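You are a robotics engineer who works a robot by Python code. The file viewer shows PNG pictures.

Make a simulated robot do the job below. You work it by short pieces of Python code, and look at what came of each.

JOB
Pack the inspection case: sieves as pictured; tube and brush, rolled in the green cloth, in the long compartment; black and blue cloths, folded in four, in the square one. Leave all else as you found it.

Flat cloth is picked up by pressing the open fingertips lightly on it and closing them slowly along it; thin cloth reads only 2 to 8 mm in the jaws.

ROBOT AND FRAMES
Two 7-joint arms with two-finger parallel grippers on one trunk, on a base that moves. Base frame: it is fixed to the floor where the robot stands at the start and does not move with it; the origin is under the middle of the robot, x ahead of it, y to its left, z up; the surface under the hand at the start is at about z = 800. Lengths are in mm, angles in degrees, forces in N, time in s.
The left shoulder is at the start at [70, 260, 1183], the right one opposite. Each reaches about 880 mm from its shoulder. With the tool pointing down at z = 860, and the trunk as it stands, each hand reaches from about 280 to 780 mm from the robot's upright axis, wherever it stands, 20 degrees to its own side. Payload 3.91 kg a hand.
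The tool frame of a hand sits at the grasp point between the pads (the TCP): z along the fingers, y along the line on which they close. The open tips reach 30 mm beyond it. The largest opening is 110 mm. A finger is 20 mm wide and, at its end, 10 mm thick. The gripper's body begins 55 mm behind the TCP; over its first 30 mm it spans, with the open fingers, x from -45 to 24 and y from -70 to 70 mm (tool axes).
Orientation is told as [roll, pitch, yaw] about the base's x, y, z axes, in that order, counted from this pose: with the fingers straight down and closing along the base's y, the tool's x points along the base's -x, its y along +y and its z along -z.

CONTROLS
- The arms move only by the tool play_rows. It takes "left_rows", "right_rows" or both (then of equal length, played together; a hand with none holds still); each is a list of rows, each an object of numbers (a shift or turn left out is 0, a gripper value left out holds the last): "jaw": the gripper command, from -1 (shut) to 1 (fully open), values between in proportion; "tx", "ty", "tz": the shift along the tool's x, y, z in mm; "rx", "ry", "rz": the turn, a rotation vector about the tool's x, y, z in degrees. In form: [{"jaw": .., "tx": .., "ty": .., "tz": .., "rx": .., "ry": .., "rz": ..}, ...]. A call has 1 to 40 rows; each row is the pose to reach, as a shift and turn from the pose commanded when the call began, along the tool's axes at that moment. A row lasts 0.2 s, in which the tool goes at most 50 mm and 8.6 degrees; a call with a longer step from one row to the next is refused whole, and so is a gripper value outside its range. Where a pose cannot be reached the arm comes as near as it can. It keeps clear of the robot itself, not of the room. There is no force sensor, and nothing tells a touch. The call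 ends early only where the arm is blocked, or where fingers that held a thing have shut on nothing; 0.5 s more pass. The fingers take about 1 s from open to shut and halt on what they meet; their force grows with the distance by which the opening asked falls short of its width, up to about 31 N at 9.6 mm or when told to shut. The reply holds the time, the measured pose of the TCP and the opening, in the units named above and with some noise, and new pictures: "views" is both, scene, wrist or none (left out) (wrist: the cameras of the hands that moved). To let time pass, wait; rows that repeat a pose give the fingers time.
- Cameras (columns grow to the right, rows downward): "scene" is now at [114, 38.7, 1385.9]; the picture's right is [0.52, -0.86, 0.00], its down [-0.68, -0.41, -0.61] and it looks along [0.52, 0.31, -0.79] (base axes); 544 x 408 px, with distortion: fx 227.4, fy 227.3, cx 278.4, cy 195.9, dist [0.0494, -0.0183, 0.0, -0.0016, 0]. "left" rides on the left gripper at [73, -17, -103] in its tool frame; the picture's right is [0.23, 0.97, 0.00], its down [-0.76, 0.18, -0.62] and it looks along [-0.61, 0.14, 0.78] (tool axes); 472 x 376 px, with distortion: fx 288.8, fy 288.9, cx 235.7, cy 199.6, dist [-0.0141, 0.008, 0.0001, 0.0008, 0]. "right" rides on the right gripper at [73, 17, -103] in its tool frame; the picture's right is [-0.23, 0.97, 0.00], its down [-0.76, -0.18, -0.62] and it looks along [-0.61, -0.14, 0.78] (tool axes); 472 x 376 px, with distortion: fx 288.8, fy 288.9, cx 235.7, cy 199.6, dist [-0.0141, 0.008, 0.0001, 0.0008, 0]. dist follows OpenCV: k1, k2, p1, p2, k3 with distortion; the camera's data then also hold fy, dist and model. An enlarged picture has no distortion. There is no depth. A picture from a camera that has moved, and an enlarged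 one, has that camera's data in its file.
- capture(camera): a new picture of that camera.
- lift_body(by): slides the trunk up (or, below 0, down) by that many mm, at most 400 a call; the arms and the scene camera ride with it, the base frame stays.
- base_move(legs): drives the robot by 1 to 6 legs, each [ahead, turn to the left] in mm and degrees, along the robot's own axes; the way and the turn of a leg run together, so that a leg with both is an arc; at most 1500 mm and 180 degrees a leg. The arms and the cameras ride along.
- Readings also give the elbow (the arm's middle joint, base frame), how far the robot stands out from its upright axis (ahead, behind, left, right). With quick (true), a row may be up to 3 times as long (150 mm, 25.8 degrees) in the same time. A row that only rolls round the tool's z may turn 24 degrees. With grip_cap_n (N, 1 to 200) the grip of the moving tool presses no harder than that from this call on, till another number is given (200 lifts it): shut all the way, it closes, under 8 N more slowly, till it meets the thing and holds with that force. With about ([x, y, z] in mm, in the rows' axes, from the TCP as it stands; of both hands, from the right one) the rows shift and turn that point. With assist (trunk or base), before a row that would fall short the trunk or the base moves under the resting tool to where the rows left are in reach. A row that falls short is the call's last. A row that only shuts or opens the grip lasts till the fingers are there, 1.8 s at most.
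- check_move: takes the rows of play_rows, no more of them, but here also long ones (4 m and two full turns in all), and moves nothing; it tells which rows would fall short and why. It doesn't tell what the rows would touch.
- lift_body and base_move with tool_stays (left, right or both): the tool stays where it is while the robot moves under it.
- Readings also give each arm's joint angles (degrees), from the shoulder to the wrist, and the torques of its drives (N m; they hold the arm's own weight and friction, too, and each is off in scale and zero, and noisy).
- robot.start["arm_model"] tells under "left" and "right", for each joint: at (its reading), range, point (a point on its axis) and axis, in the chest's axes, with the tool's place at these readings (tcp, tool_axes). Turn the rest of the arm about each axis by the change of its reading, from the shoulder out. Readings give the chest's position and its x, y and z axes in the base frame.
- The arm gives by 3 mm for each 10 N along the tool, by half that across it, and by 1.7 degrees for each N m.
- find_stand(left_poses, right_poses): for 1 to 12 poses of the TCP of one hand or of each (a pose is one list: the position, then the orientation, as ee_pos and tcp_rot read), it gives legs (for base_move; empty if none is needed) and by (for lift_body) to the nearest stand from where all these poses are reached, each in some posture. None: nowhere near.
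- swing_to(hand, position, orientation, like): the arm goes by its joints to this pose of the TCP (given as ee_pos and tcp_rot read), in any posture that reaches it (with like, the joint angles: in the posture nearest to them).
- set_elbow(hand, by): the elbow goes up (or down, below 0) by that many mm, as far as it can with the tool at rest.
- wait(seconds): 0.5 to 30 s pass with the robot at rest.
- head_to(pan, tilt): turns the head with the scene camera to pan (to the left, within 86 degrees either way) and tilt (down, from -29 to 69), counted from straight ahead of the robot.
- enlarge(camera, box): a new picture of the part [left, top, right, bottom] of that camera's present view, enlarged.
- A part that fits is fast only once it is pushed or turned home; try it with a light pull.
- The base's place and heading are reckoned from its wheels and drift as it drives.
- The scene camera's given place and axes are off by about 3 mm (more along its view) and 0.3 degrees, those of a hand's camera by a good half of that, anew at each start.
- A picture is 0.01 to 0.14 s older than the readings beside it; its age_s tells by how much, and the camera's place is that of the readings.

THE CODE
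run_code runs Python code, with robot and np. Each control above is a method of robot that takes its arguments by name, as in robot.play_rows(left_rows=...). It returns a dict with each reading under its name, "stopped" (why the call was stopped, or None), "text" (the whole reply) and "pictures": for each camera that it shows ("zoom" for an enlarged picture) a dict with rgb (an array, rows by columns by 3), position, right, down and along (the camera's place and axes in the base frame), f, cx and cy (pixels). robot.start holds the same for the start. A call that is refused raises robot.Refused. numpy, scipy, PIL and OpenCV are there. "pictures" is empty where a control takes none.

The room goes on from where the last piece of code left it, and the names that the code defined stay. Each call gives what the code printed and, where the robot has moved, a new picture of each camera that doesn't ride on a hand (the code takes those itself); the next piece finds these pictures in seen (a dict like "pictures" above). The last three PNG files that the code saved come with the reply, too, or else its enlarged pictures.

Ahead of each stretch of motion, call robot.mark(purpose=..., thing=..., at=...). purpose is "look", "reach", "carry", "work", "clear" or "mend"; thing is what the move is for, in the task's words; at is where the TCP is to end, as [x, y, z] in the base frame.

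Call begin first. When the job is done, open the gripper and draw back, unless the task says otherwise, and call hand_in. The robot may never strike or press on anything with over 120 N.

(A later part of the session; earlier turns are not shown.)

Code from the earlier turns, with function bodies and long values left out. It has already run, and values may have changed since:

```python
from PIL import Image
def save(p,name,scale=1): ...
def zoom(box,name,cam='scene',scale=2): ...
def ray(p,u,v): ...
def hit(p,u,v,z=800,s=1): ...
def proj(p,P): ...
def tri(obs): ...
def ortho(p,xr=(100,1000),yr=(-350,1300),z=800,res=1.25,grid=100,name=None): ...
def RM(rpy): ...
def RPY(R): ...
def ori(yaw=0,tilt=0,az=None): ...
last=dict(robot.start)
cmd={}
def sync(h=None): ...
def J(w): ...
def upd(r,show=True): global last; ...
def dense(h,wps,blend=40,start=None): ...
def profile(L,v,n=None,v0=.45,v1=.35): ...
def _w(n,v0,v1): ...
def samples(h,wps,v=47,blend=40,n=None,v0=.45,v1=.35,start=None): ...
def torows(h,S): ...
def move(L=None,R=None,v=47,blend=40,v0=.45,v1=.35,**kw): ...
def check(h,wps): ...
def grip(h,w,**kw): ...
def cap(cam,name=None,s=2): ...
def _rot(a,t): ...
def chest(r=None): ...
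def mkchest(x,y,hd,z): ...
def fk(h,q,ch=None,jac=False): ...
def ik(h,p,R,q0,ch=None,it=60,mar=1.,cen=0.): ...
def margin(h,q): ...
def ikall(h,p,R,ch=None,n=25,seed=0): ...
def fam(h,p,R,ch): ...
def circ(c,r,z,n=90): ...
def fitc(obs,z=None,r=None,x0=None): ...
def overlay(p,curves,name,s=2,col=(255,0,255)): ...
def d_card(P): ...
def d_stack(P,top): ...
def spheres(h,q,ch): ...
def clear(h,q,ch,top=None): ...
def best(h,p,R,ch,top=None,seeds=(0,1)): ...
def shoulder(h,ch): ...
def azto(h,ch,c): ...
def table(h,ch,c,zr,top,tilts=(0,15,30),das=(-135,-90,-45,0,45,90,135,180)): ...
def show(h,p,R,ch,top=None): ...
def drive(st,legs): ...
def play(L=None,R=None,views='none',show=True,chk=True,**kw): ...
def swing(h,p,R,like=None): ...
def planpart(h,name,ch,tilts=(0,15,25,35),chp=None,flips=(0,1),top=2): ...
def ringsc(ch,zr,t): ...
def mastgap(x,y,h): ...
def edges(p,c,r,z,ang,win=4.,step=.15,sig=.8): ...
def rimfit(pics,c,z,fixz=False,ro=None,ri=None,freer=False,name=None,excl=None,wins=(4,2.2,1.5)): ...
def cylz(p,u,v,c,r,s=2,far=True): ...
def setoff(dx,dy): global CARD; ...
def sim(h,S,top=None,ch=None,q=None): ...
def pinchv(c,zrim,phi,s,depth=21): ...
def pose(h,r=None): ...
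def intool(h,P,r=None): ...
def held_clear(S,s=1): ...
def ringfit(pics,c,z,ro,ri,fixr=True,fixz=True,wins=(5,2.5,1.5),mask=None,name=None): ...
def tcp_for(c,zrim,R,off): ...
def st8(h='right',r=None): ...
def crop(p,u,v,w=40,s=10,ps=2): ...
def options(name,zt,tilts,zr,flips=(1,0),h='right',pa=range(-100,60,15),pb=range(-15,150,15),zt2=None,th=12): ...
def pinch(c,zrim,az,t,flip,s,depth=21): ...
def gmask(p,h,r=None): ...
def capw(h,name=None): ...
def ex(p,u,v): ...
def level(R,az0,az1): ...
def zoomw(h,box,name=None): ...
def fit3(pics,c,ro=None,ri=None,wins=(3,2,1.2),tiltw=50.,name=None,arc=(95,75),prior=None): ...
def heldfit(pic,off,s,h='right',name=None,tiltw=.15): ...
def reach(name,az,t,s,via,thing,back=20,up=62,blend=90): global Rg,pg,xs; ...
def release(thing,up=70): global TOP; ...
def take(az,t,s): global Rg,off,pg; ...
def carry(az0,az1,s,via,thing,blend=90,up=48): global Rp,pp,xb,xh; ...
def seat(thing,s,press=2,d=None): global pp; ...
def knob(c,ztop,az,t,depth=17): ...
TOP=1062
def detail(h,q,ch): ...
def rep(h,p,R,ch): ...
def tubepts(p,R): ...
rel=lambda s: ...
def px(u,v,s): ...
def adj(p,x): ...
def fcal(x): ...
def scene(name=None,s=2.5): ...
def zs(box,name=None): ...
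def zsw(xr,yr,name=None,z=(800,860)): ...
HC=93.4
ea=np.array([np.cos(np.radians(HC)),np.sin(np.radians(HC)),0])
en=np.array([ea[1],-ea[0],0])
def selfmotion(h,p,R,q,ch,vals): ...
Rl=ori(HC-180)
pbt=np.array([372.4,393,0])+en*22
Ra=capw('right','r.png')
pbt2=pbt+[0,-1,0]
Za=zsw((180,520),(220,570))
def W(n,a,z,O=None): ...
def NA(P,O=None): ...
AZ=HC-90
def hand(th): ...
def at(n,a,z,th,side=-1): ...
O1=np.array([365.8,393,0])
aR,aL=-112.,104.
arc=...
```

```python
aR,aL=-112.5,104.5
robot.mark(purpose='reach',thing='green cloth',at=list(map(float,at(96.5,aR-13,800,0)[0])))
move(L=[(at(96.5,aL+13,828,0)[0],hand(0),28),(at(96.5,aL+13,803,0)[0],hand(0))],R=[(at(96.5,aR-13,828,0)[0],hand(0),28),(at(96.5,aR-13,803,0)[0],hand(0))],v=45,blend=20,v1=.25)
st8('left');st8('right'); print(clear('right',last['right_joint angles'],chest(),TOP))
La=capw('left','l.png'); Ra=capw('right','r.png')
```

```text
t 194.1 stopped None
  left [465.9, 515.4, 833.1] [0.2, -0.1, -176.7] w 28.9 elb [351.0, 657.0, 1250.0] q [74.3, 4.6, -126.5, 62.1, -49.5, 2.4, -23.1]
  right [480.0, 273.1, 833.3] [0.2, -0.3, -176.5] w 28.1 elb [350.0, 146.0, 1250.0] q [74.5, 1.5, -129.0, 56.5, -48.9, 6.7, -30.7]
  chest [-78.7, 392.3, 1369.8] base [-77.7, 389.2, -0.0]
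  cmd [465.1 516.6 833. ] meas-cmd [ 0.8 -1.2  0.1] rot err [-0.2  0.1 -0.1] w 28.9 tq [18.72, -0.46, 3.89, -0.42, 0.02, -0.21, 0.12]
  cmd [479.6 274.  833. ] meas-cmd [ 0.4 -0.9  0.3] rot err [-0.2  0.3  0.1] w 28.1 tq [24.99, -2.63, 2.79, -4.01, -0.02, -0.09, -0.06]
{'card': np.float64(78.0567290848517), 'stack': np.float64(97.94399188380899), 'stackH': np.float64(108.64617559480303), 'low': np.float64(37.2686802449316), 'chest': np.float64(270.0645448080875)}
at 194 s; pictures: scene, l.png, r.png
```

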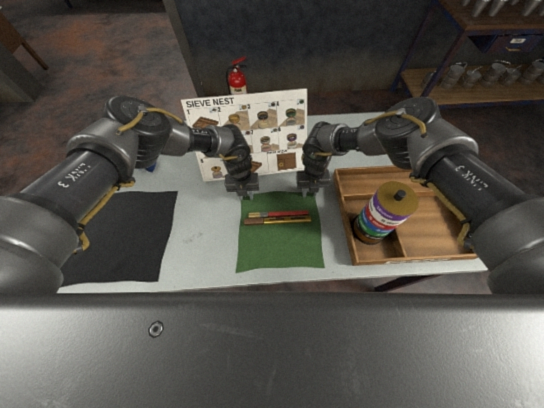

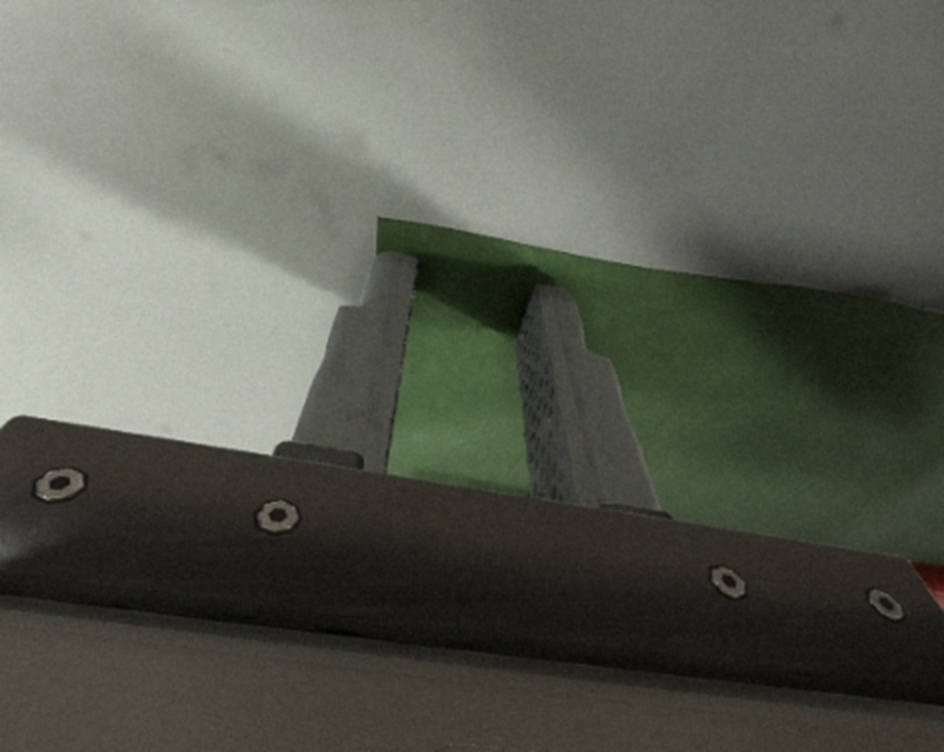

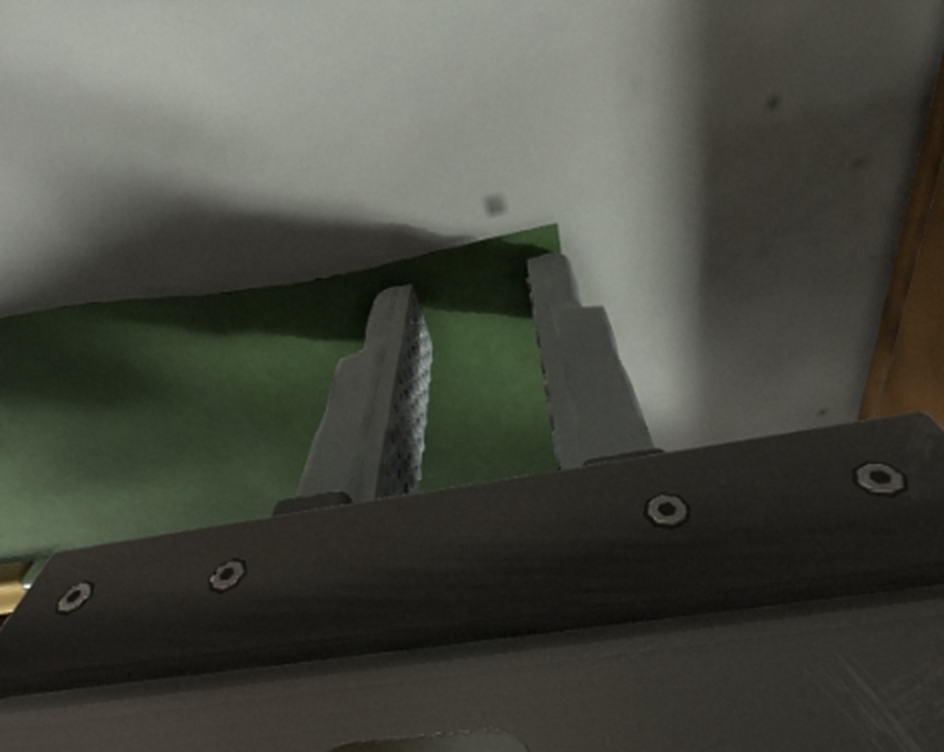

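```python
robot.mark(purpose='work',thing='green cloth',at=list(map(float,at(96.5,aR,800,0)[0])))
move(L=[(at(96.5,aL+13,798.8,0)[0],None)],R=[(at(96.5,aR-13,798.8,0)[0],None)],v=5,show=False); st8('left');st8('right')
def closing(h,dirv,w0,ws,last_rows=2):
    "close through the openings ws while the hand shifts along dirv so that one finger stays"
    p,R=cmd[h]; S=[(p+dirv*(w0-max(w,3))/2,R,J(w)) for w in ws]; return S+[S[-1]]*last_rows
ws=(24,20,16,12,7,0)
play(L=closing('left',-ea,28,ws),R=closing('right',ea,28,ws),show=False); st8('left');st8('right')
La=capw('left','l.png'); Ra=capw('right','r.png')
```

```text
cmd [465.1 516.6 828.8] meas-cmd [ 0.2 -0.6  2.7] rot err [-0.1 -0.1 -0.1] w 25.9 tq [16.46, -1.19, 2.77, -0.48, 0.06, -0.2, 0.05]
  cmd [479.6 274.  828.8] meas-cmd [-0.3 -0.3  2.6] rot err [-0.1 -0.1  0.1] w 28.1 tq [23.34, -1.84, 2.47, -3.26, 0.01, -0.09, -0.1]
  cmd [465.9 504.1 828.8] meas-cmd [-0.2  0.2  2.8] rot err [ 0.2 -0.1  0. ] w 1.9 tq [16.61, -1.91, 3.26, -0.46, 0.12, -0.06, 0.08]
  cmd [478.8 286.5 828.8] meas-cmd [-0.2 -0.8  2.6] rot err [-0.1 -0.2  0.1] w 1.9 tq [22.7, -2.93, 2.78, -3.48, 0.17, 0.04, -0.05]
at 197 s; pictures: scene, l.png, r.png
```

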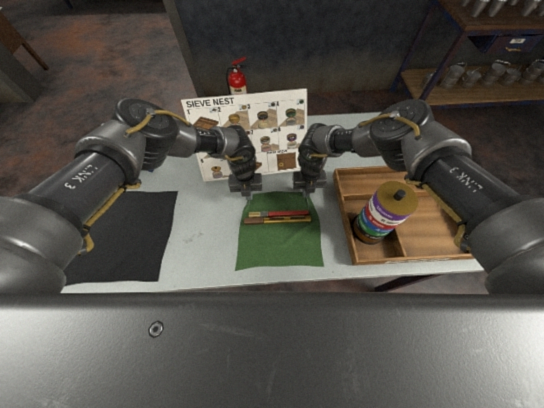

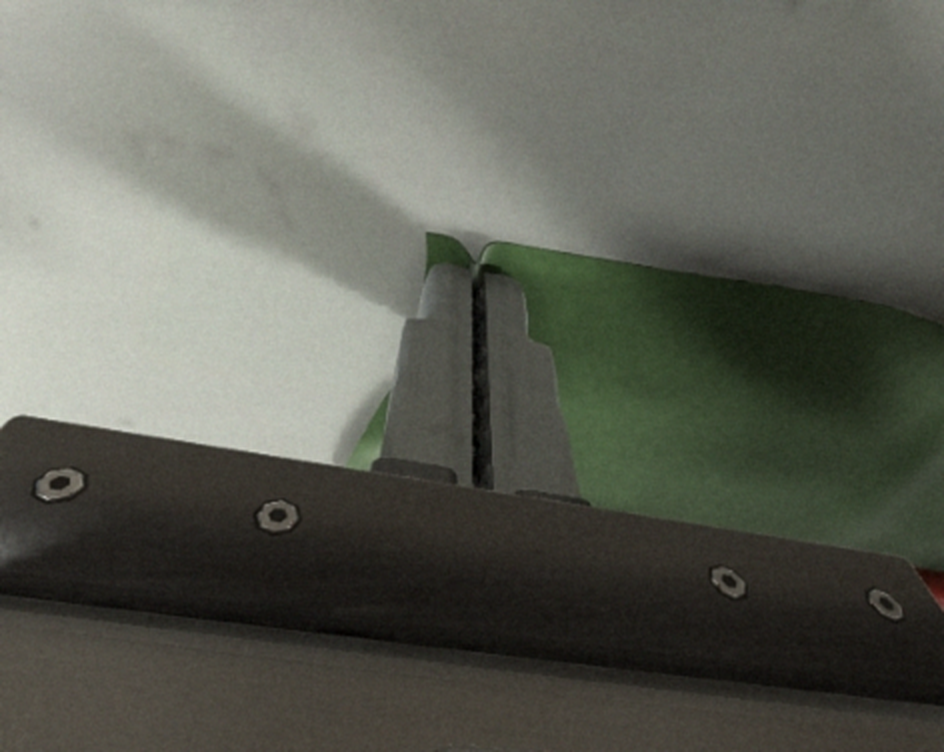

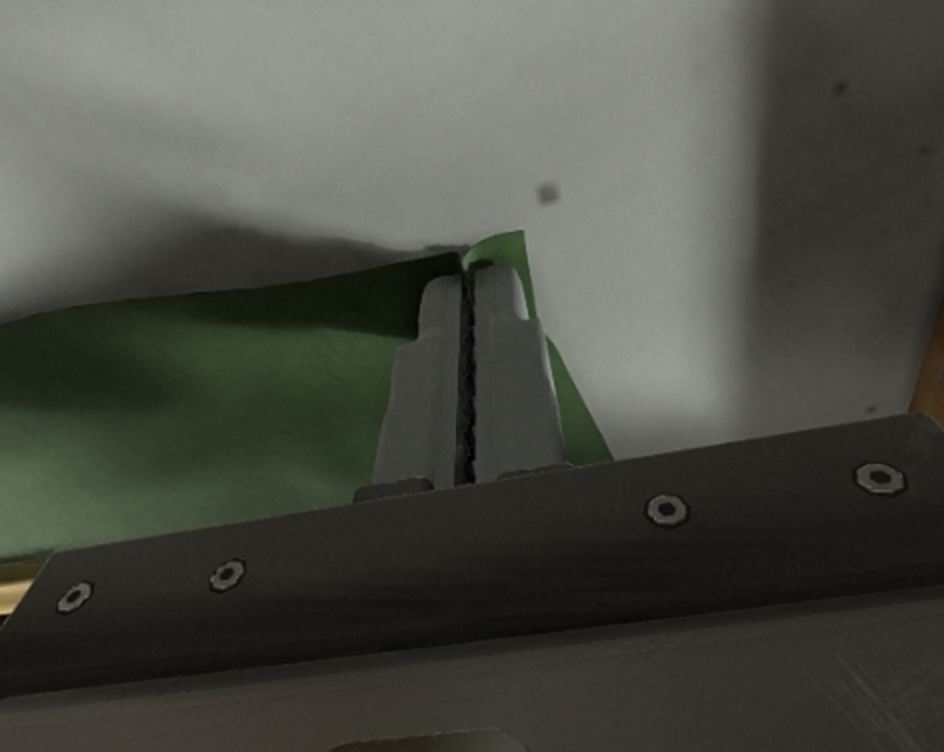

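```python
thf=36; arc=[(91,822,.15*thf),(64,849,.45*thf),(27,857,.7*thf),(-3,842,.9*thf),(-13,824,thf)]
wl=[at(n,aL,z,th) for n,z,th in arc]; wr=[at(n,aR,z,th) for n,z,th in arc]
print(sim('right',samples('right',wr,v=25,blend=15),top=TOP))
robot.mark(purpose='work',thing='green cloth',at=list(map(float,wr[-1][0])))
move(L=wl,R=wr,v=28,blend=15); print(clear('right',last['right_joint angles'],chest(),TOP))
La=capw('left','l.png'); Ra=capw('right','r.png'); Za=zsw((180,520),(220,570),'z1.png')
```

```text
{'card': 87, 'stack': 55, 'stackH': 74, 'low': 24, 'chest': 131, 'margin': 13, 'err': np.float64(0.1), 'q': [71, 7, -134, 105, -50, -66, 2]}
t 199.1 stopped None
  left [336.7, 495.3, 855.0] [0.3, 36.0, -176.6] w 1.9 elb [331.0, 644.0, 1200.0] q [66.4, 2.4, -128.7, 102.8, -72.7, -65.7, 25.7]
  right [349.5, 278.7, 854.9] [0.3, 36.1, -176.2] w 1.9 elb [327.0, 78.0, 1204.0] q [66.6, 11.9, -126.6, 105.4, -50.2, -68.5, -6.7]
  chest [-79.3, 392.8, 1369.8] base [-77.7, 389.2, -0.0]
{'card': np.float64(280.75268262003743), 'stack': np.float64(36.70264559654825), 'stackH': np.float64(73.97421059735521), 'low': np.float64(25.192878679974797), 'chest': np.float64(129.3545007575699)}
at 199 s; pictures: scene, l.png, r.png, z1.png
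```

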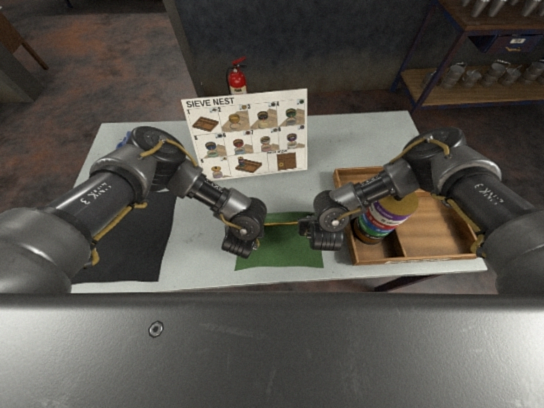

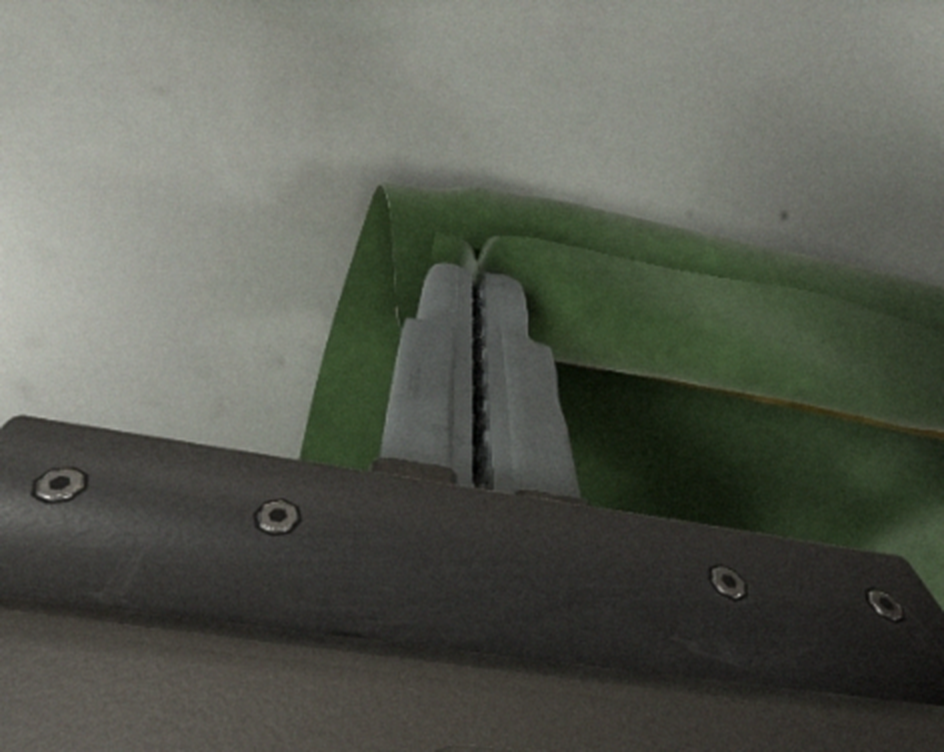

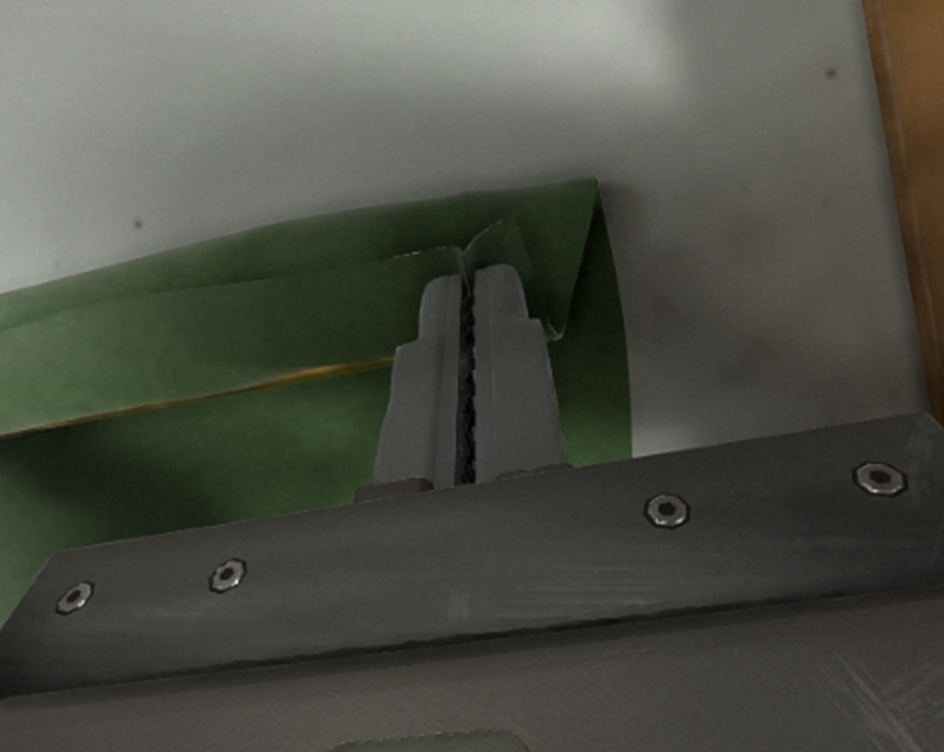

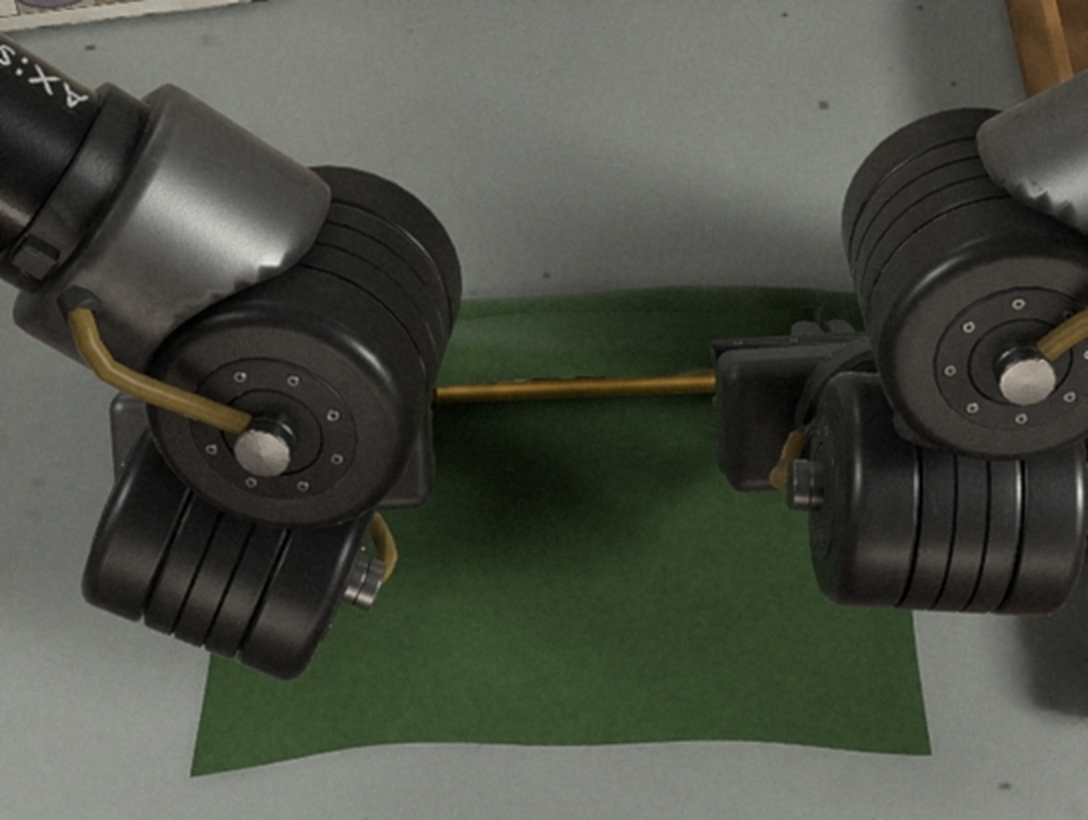

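```python
for z in (803,810):
    print(z,'fold',NA(hit(La,381,186,z,2)),NA(hit(La,700,212,z,2)),NA(hit(Ra,598,180,z,2)),NA(hit(Ra,250,230,z,2)),'scene',NA(hit(Za,600,287,z,2)))
print('tube near silhouette',NA(hit(Za,440,402,806,2)),NA(hit(Za,710,391,806,2)),'crease',NA(hit(Za,580,380,820,2)))
print('near corners',NA(hit(Za,191,776,801,2)),NA(hit(Za,931,755,801,2)),NA(hit(Za,560,745,801,2)))
print('side edges',NA(hit(La,320,370,801,2)),NA(hit(Ra,628,350,801,2)))
print('edge tri',NA(tri([(La,800,287,2),(Za,520,322,2)])[0]),tri([(La,800,287,2),(Za,520,322,2)]))
```

```text
803 fold [ 27.1 133. ] [41.9 32.1] [  26.5 -152.9] [ 35.4 -42.5] scene [ 37.5 -21. ]
810 fold [ 25.  132.5] [39.3 35.6] [  24.5 -151.9] [ 33.  -45.9] scene [ 34.2 -20.6]
tube near silhouette [-14.9  51.5] [-16.1 -64.9] crease [-13.9  -8.6]
near corners [-164.5  152.9] [-172.4 -137.6] [-160.5    8.1]
side edges [-30.3 141.3] [ -24.7 -153.3]
edge tri [13.5 14.8] (array([378.4, 408.5, 831.5]), [4.0, 4.0])
at 199 s; pictures: none, as the robot has not moved
```

```python
def opening(h,dirv,ws,drift=np.zeros(3)):
    p,R=cmd[h]; return [(p+dirv*(w-2)/2+drift*(i+1)/len(ws),R,J(w)) for i,w in enumerate(ws)]
robot.mark(purpose='clear',thing='green cloth',at=list(map(float,W(-40,aR,900))))
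play(L=opening('left',ea,(10,18,24,24),-en*6),R=opening('right',-ea,(10,18,24,24),-en*6),show=False)
wl=[(cmd['left'][0]-en*22+[0,0,18],hand(30)),(W(-70,125,905),hand(0))]; wr=[(cmd['right'][0]-en*22+[0,0,18],hand(30)),(W(-70,-118,905),hand(0))]
print(sim('right',samples('right',wr),top=TOP))
move(L=wl,R=wr,v=35,blend=20); print(clear('right',last['right_joint angles'],chest(),TOP))
Za=zsw((180,520),(220,570),'z1.png'); La=capw('left','l.png'); Ra=capw('right','r.png')
```

```text
{'card': 266, 'stack': 34, 'stackH': 64, 'low': 37, 'chest': 122, 'margin': 10, 'err': np.float64(0.1), 'q': [70, 17, -107, 108, -74, -25, -3]}
t 202.3 stopped None
  left [288.6, 512.3, 905.2] [0.0, -0.1, -176.5] w 24.4 elb [350.0, 720.0, 1264.0] q [75.8, 14.6, -116.7, 111.8, -66.3, -23.7, 9.0]
  right [302.5, 270.2, 904.8] [0.0, 0.2, -176.7] w 24.4 elb [344.0, 55.0, 1255.0] q [73.9, 15.9, -112.7, 109.2, -69.0, -23.6, -1.3]
  chest [-78.8, 392.0, 1369.2] base [-77.8, 389.2, -0.0]
{'card': np.float64(267.38036417929675), 'stack': np.float64(87.94531030302804), 'stackH': np.float64(68.15500621498114), 'low': np.float64(108.65692397321493), 'chest': np.float64(192.75355352997832)}
at 202 s; pictures: scene, z1.png, l.png, r.png
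```

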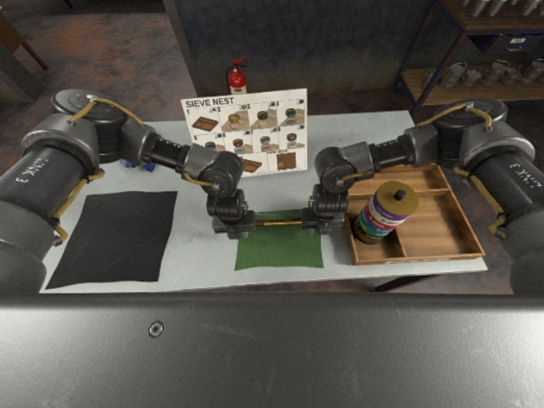

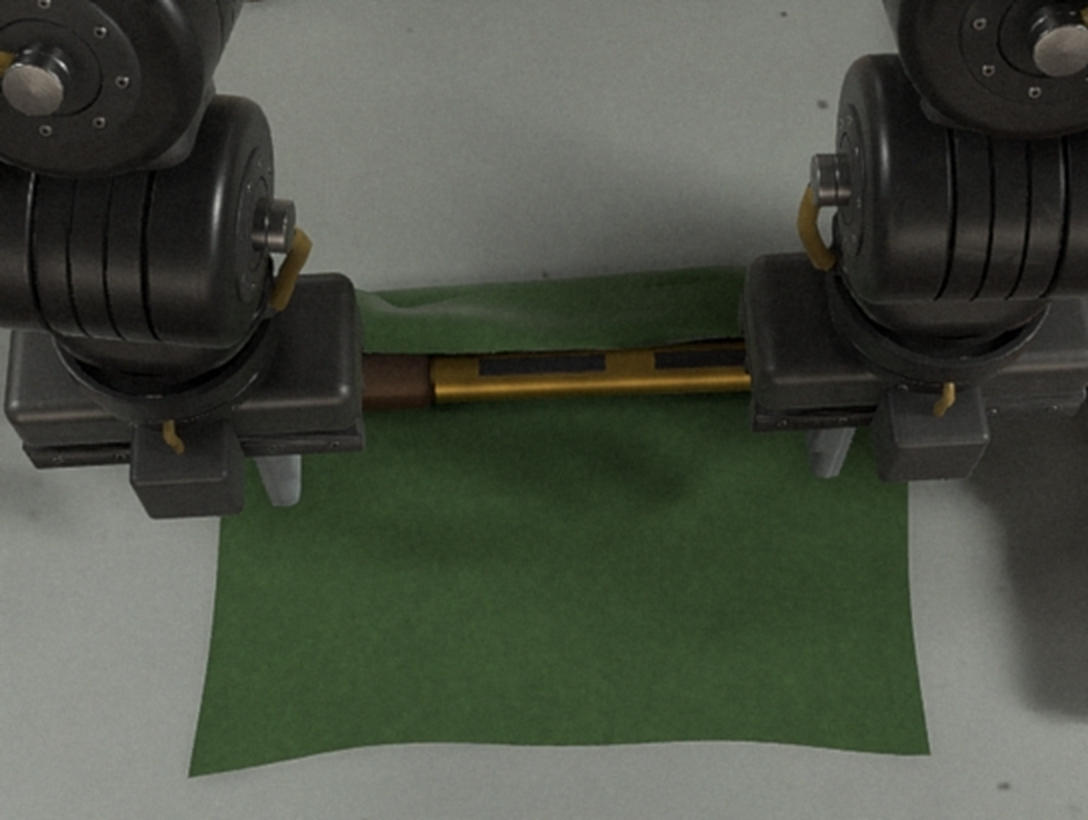

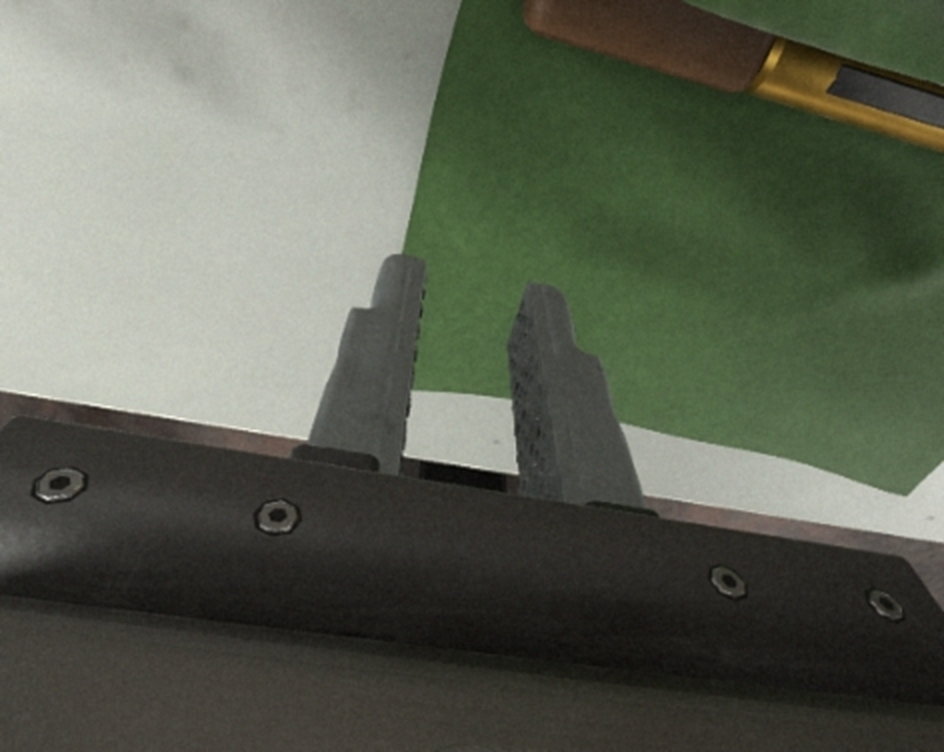

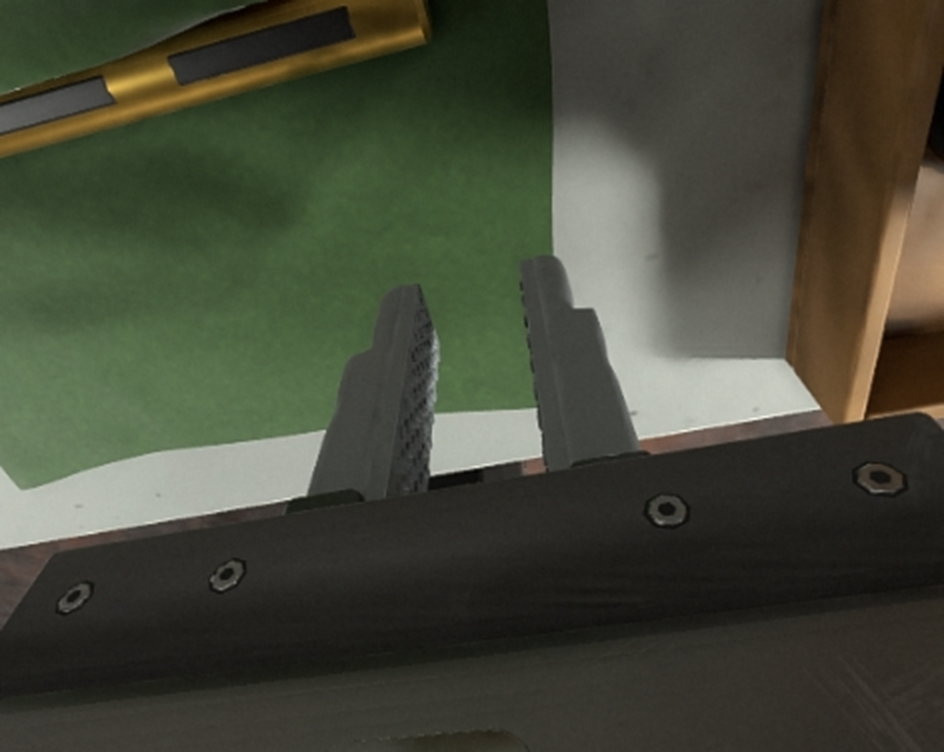

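```python
import inspect
ps=scene('s.png')
pz=zsw((170,520),(220,580),'z.png',z=(800,830))
pl=capw('left'); pr=capw('right')
im=np.hstack([pl['rgb'],pr['rgb']]).astype(np.uint8)
Image.fromarray(im).resize((im.shape[1]*2,im.shape[0]*2),Image.BICUBIC).save('w.png')
print(robot.start['text'][:3000])
```

```text
time: 0.0
left_ee_pos: [358.6, 387.4, 1015.2]
left_tcp_rot: [0.0, 0.0, 0.1]
left_width: 109.9
left_joint angles: [137.1, 61.3, -128.4, 138.2, -77.4, 17.2, 161.5]
left_joint torques: [9.6, -7.57, 4.55, -1.59, -0.03, -0.11, 0.12]
left_elbow: [222.0, 580.0, 1319.0]
right_ee_pos: [317.2, -3.0, 1054.0]
right_tcp_rot: [0.0, 0.0, -0.1]
right_width: 109.9
right_joint angles: [120.6, -0.5, -90.0, 127.5, -70.1, 23.6, -137.8]
right_joint torques: [17.35, 2.45, 4.44, -5.17, -0.07, 0.0, -0.06]
right_elbow: [396.0, -226.0, 1375.0]
trunk travel left (down, up): [-693.0, 247.0]
robot x, y, heading: [0.8, 1.7, -0.0]
stands out: [480.0, 280.0, 660.0, 320.0]
chest position: [0.2, 0.2, 1182.8]
chest axes: [[1.0, 0.0, -0.0001], [0.0, 1.0, -0.0002], [0.0001, 0.0002, 1.0]]
head pan, tilt: [31.1, 52.6]
at 202 s; pictures: s.png, z.png, w.png
```

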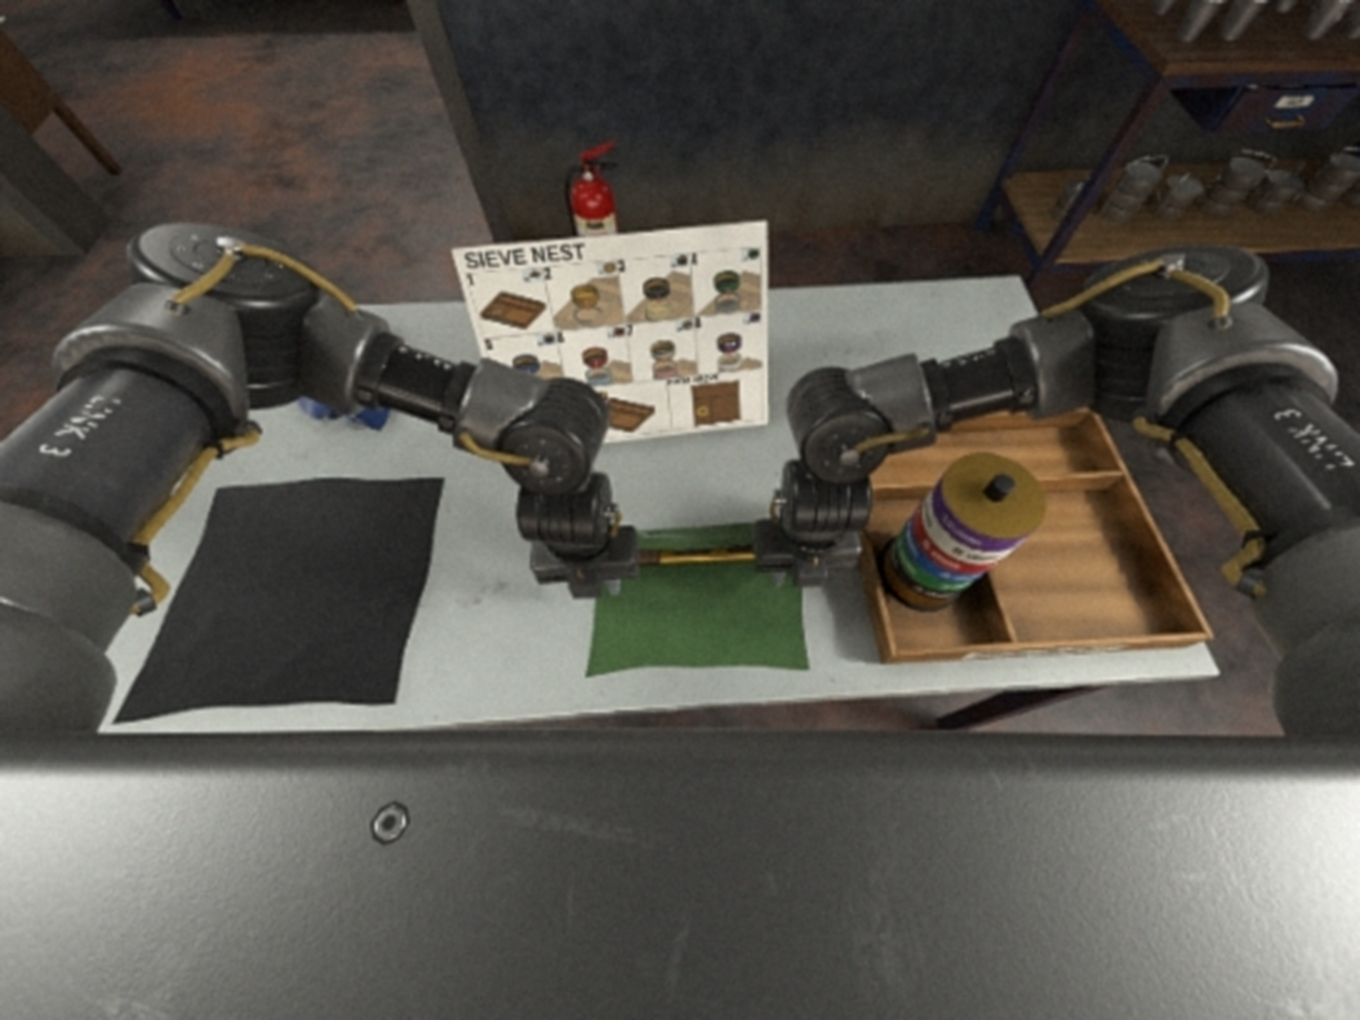

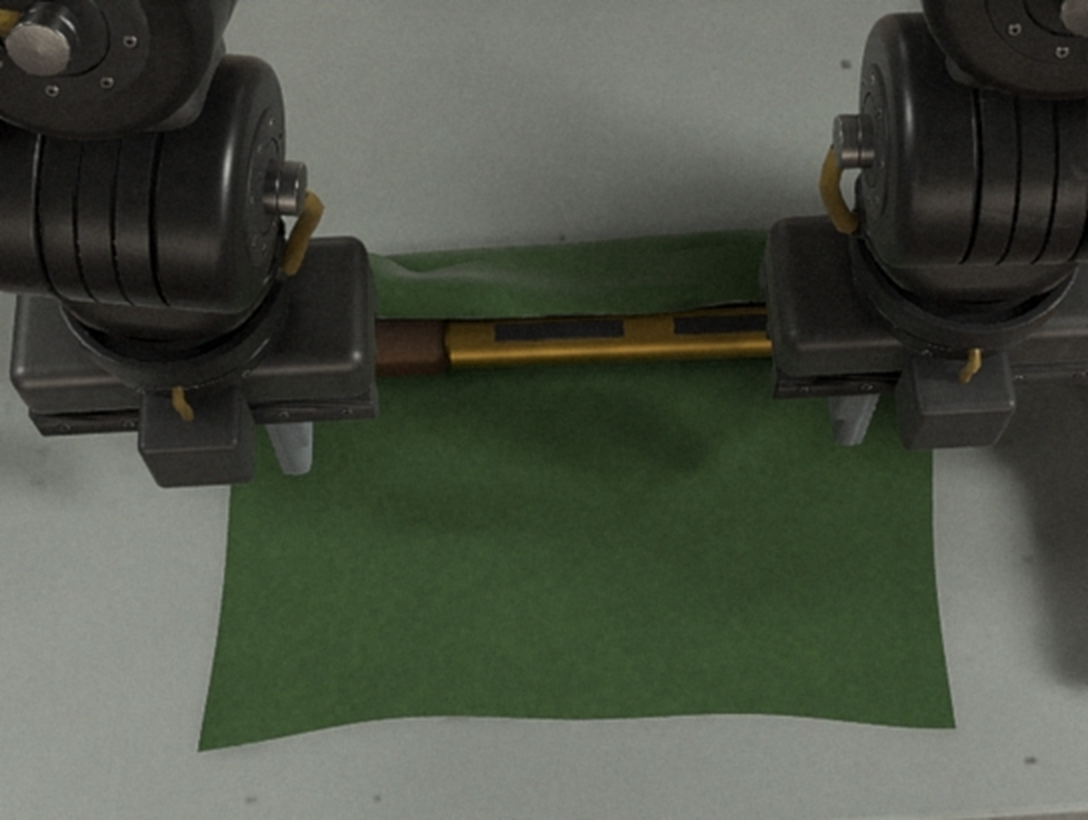

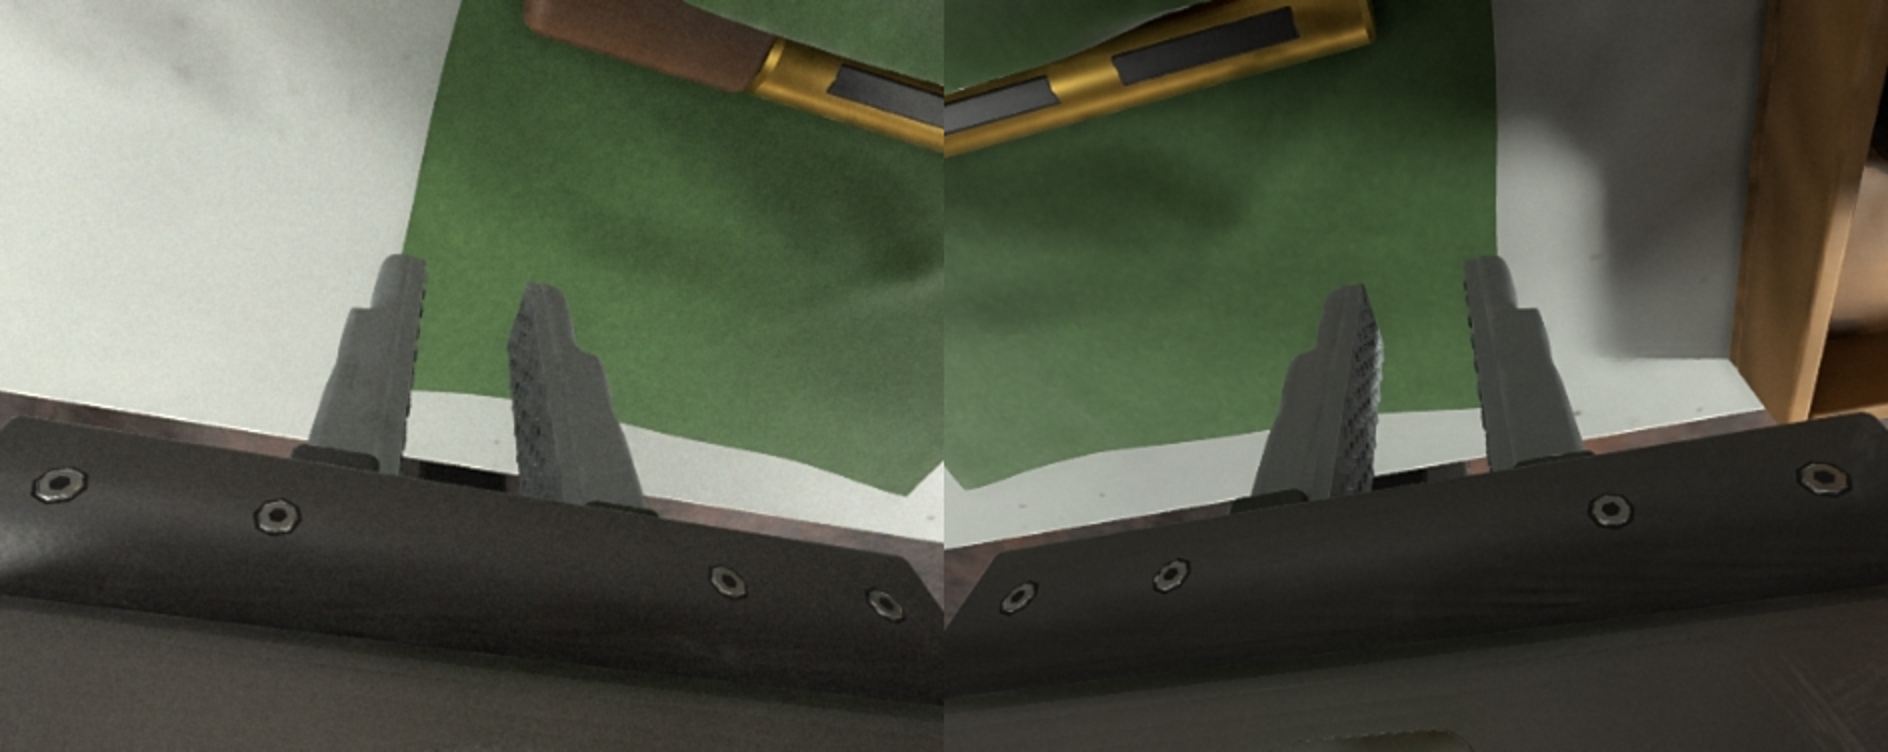

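```python
acc=[]
for i in range(6):
    p=zs([250,200,310,235]); acc.append(np.asarray(p['rgb']).astype(float))
m=np.mean(acc,0); m=np.clip((m/110)**0.8*255,0,255).astype(np.uint8)
Image.fromarray(m).resize((m.shape[1]*3,m.shape[0]*3),Image.BICUBIC).save('a.png'); pa=p
print(m.shape)
for h,b in (('left',[200,0,472,110]),('right',[0,0,272,110])):
    acc=[np.asarray(robot.enlarge(camera=h,box=b)['pictures']['zoom']['rgb']).astype(float) for i in range(3)]
    m=np.mean(acc,0); m=np.clip((m/160)**0.8*255,0,255).astype(np.uint8)
    Image.fromarray(m).resize((m.shape[1]*2,m.shape[0]*2),Image.BICUBIC).save(h+'.png')
```

```text
(410, 544, 3)
at 202 s; pictures: a.png, left.png, right.png
```

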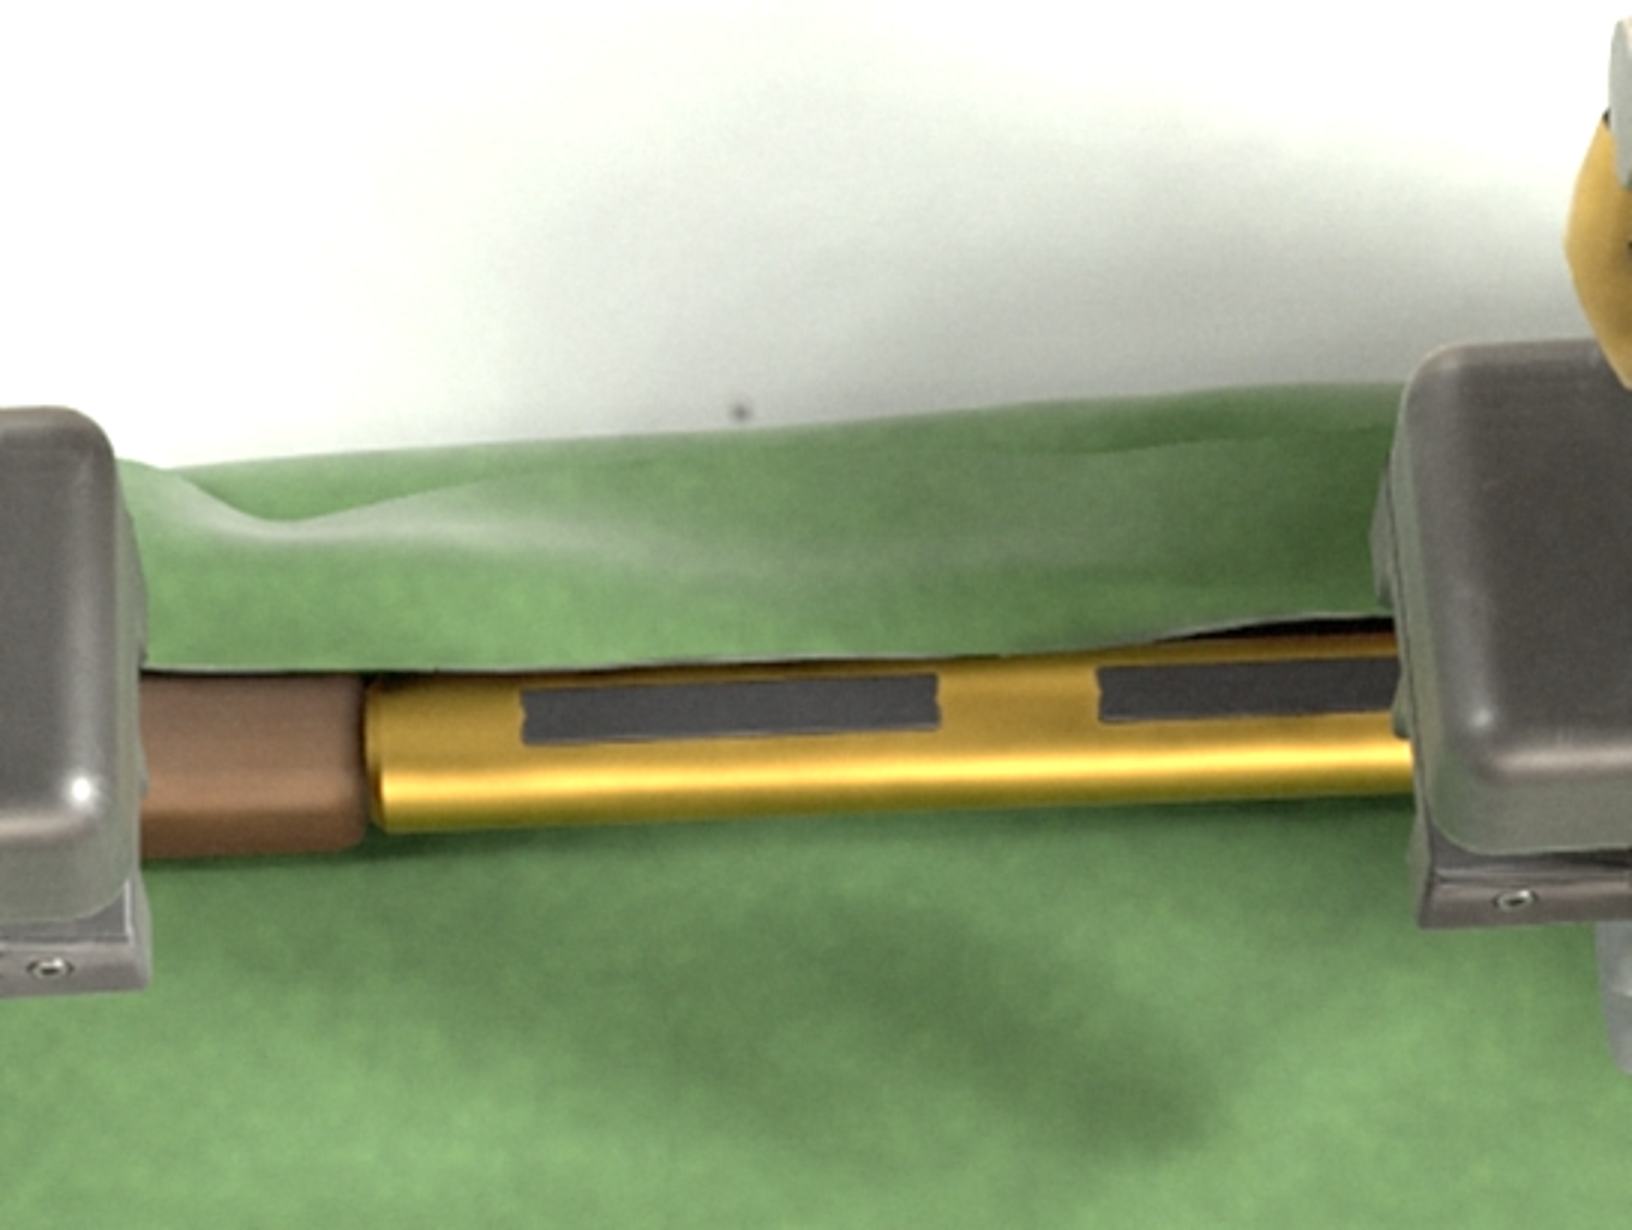

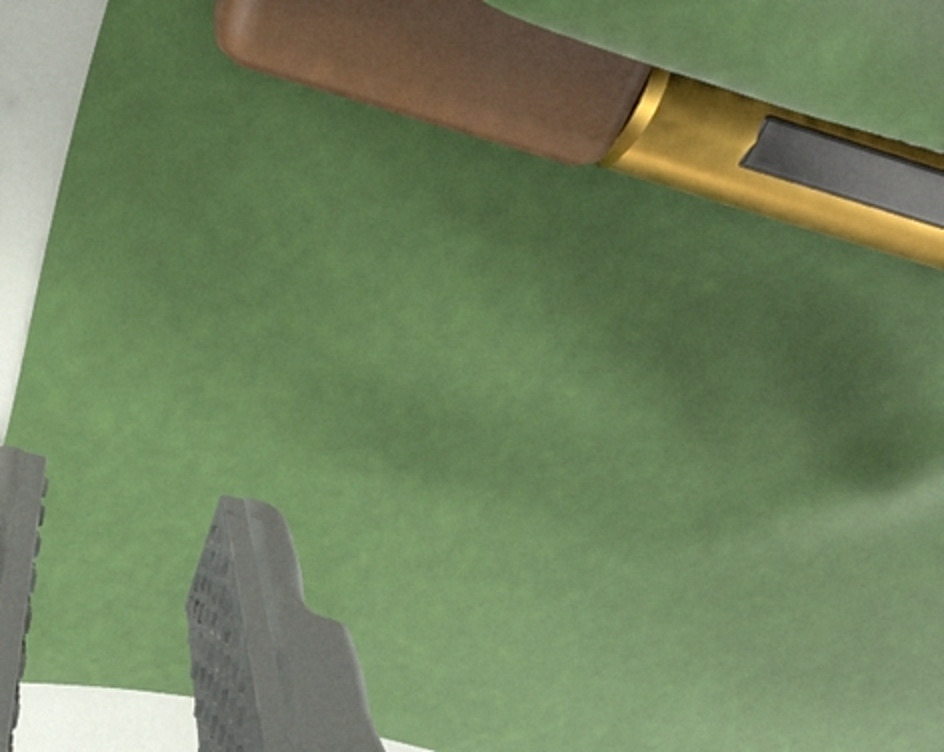

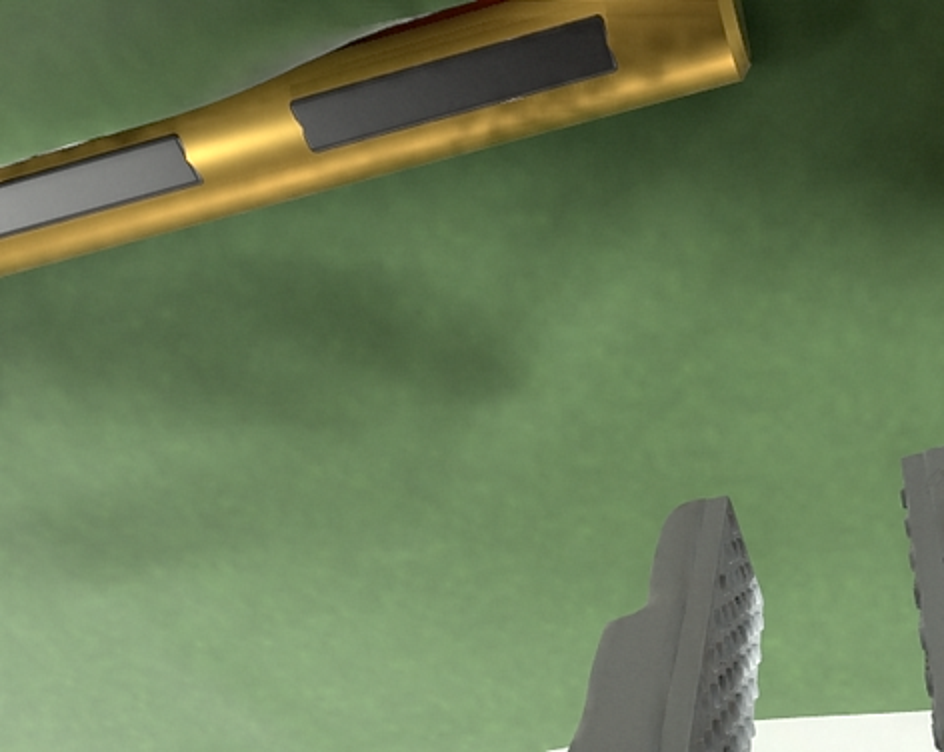

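```python
sync()
print(NA(cmd['left'][0]),NA(cmd['right'][0]))
pL=W(32,108,885); pR=W(32,-118,885)
for h,p in (('left',pL),('right',pR)):
    print(h,sim(h,samples(h,[(p,hand(0),24)]),TOP))
robot.mark(purpose='mend',thing='green cloth',at=pL.round().tolist())
move(L=[(pL,hand(0),24)],R=[(pR,hand(0),24)],v=35)
print(clear('right',np.array(last['right_joint angles']),chest(),TOP))
pl=capw('left'); pr=capw('right')
im=np.hstack([pl['rgb'],pr['rgb']]).astype(np.uint8)
Image.fromarray(im).resize((im.shape[1]*2,im.shape[0]*2),Image.BICUBIC).save('w.png')
zl=zoomw('left',[120,20,380,227],'zl.png'); zr=zoomw('right',[92,20,352,227],'zr.png')
```

```text
[-70.  123.7] [ -70.5 -118.8]
left {'card': 148, 'stack': 317, 'stackH': 297, 'low': 89, 'chest': 199, 'margin': 19, 'err': np.float64(0.0), 'q': [76, 12, -116, 88, -61, -13, -10]}
right {'card': 168, 'stack': 86, 'stackH': 68, 'low': 89, 'chest': 213, 'margin': 16, 'err': np.float64(0.0), 'q': [75, 13, -112, 85, -64, -13, -21]}
t 203.7 stopped None
  left [391.8, 502.7, 885.7] [0.0, -0.2, -176.6] w 24.4 elb [353.0, 704.0, 1266.0] q [76.0, 12.1, -114.9, 88.0, -61.7, -12.6, -10.8]
  right [405.2, 277.3, 885.2] [0.1, -0.1, -176.7] w 24.4 elb [349.0, 77.0, 1257.0] q [74.3, 12.7, -111.3, 84.5, -64.1, -12.9, -21.7]
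  chest [-78.8, 392.1, 1369.3] base [-77.8, 389.2, -0.0]
{'card': np.float64(167.64543795797715), 'stack': np.float64(96.41589881924884), 'stackH': np.float64(75.31257526819411), 'low': np.float64(88.70076527485628), 'chest': np.float64(269.93233772406046)}
at 204 s; pictures: scene, w.png, zl.png, zr.png
```

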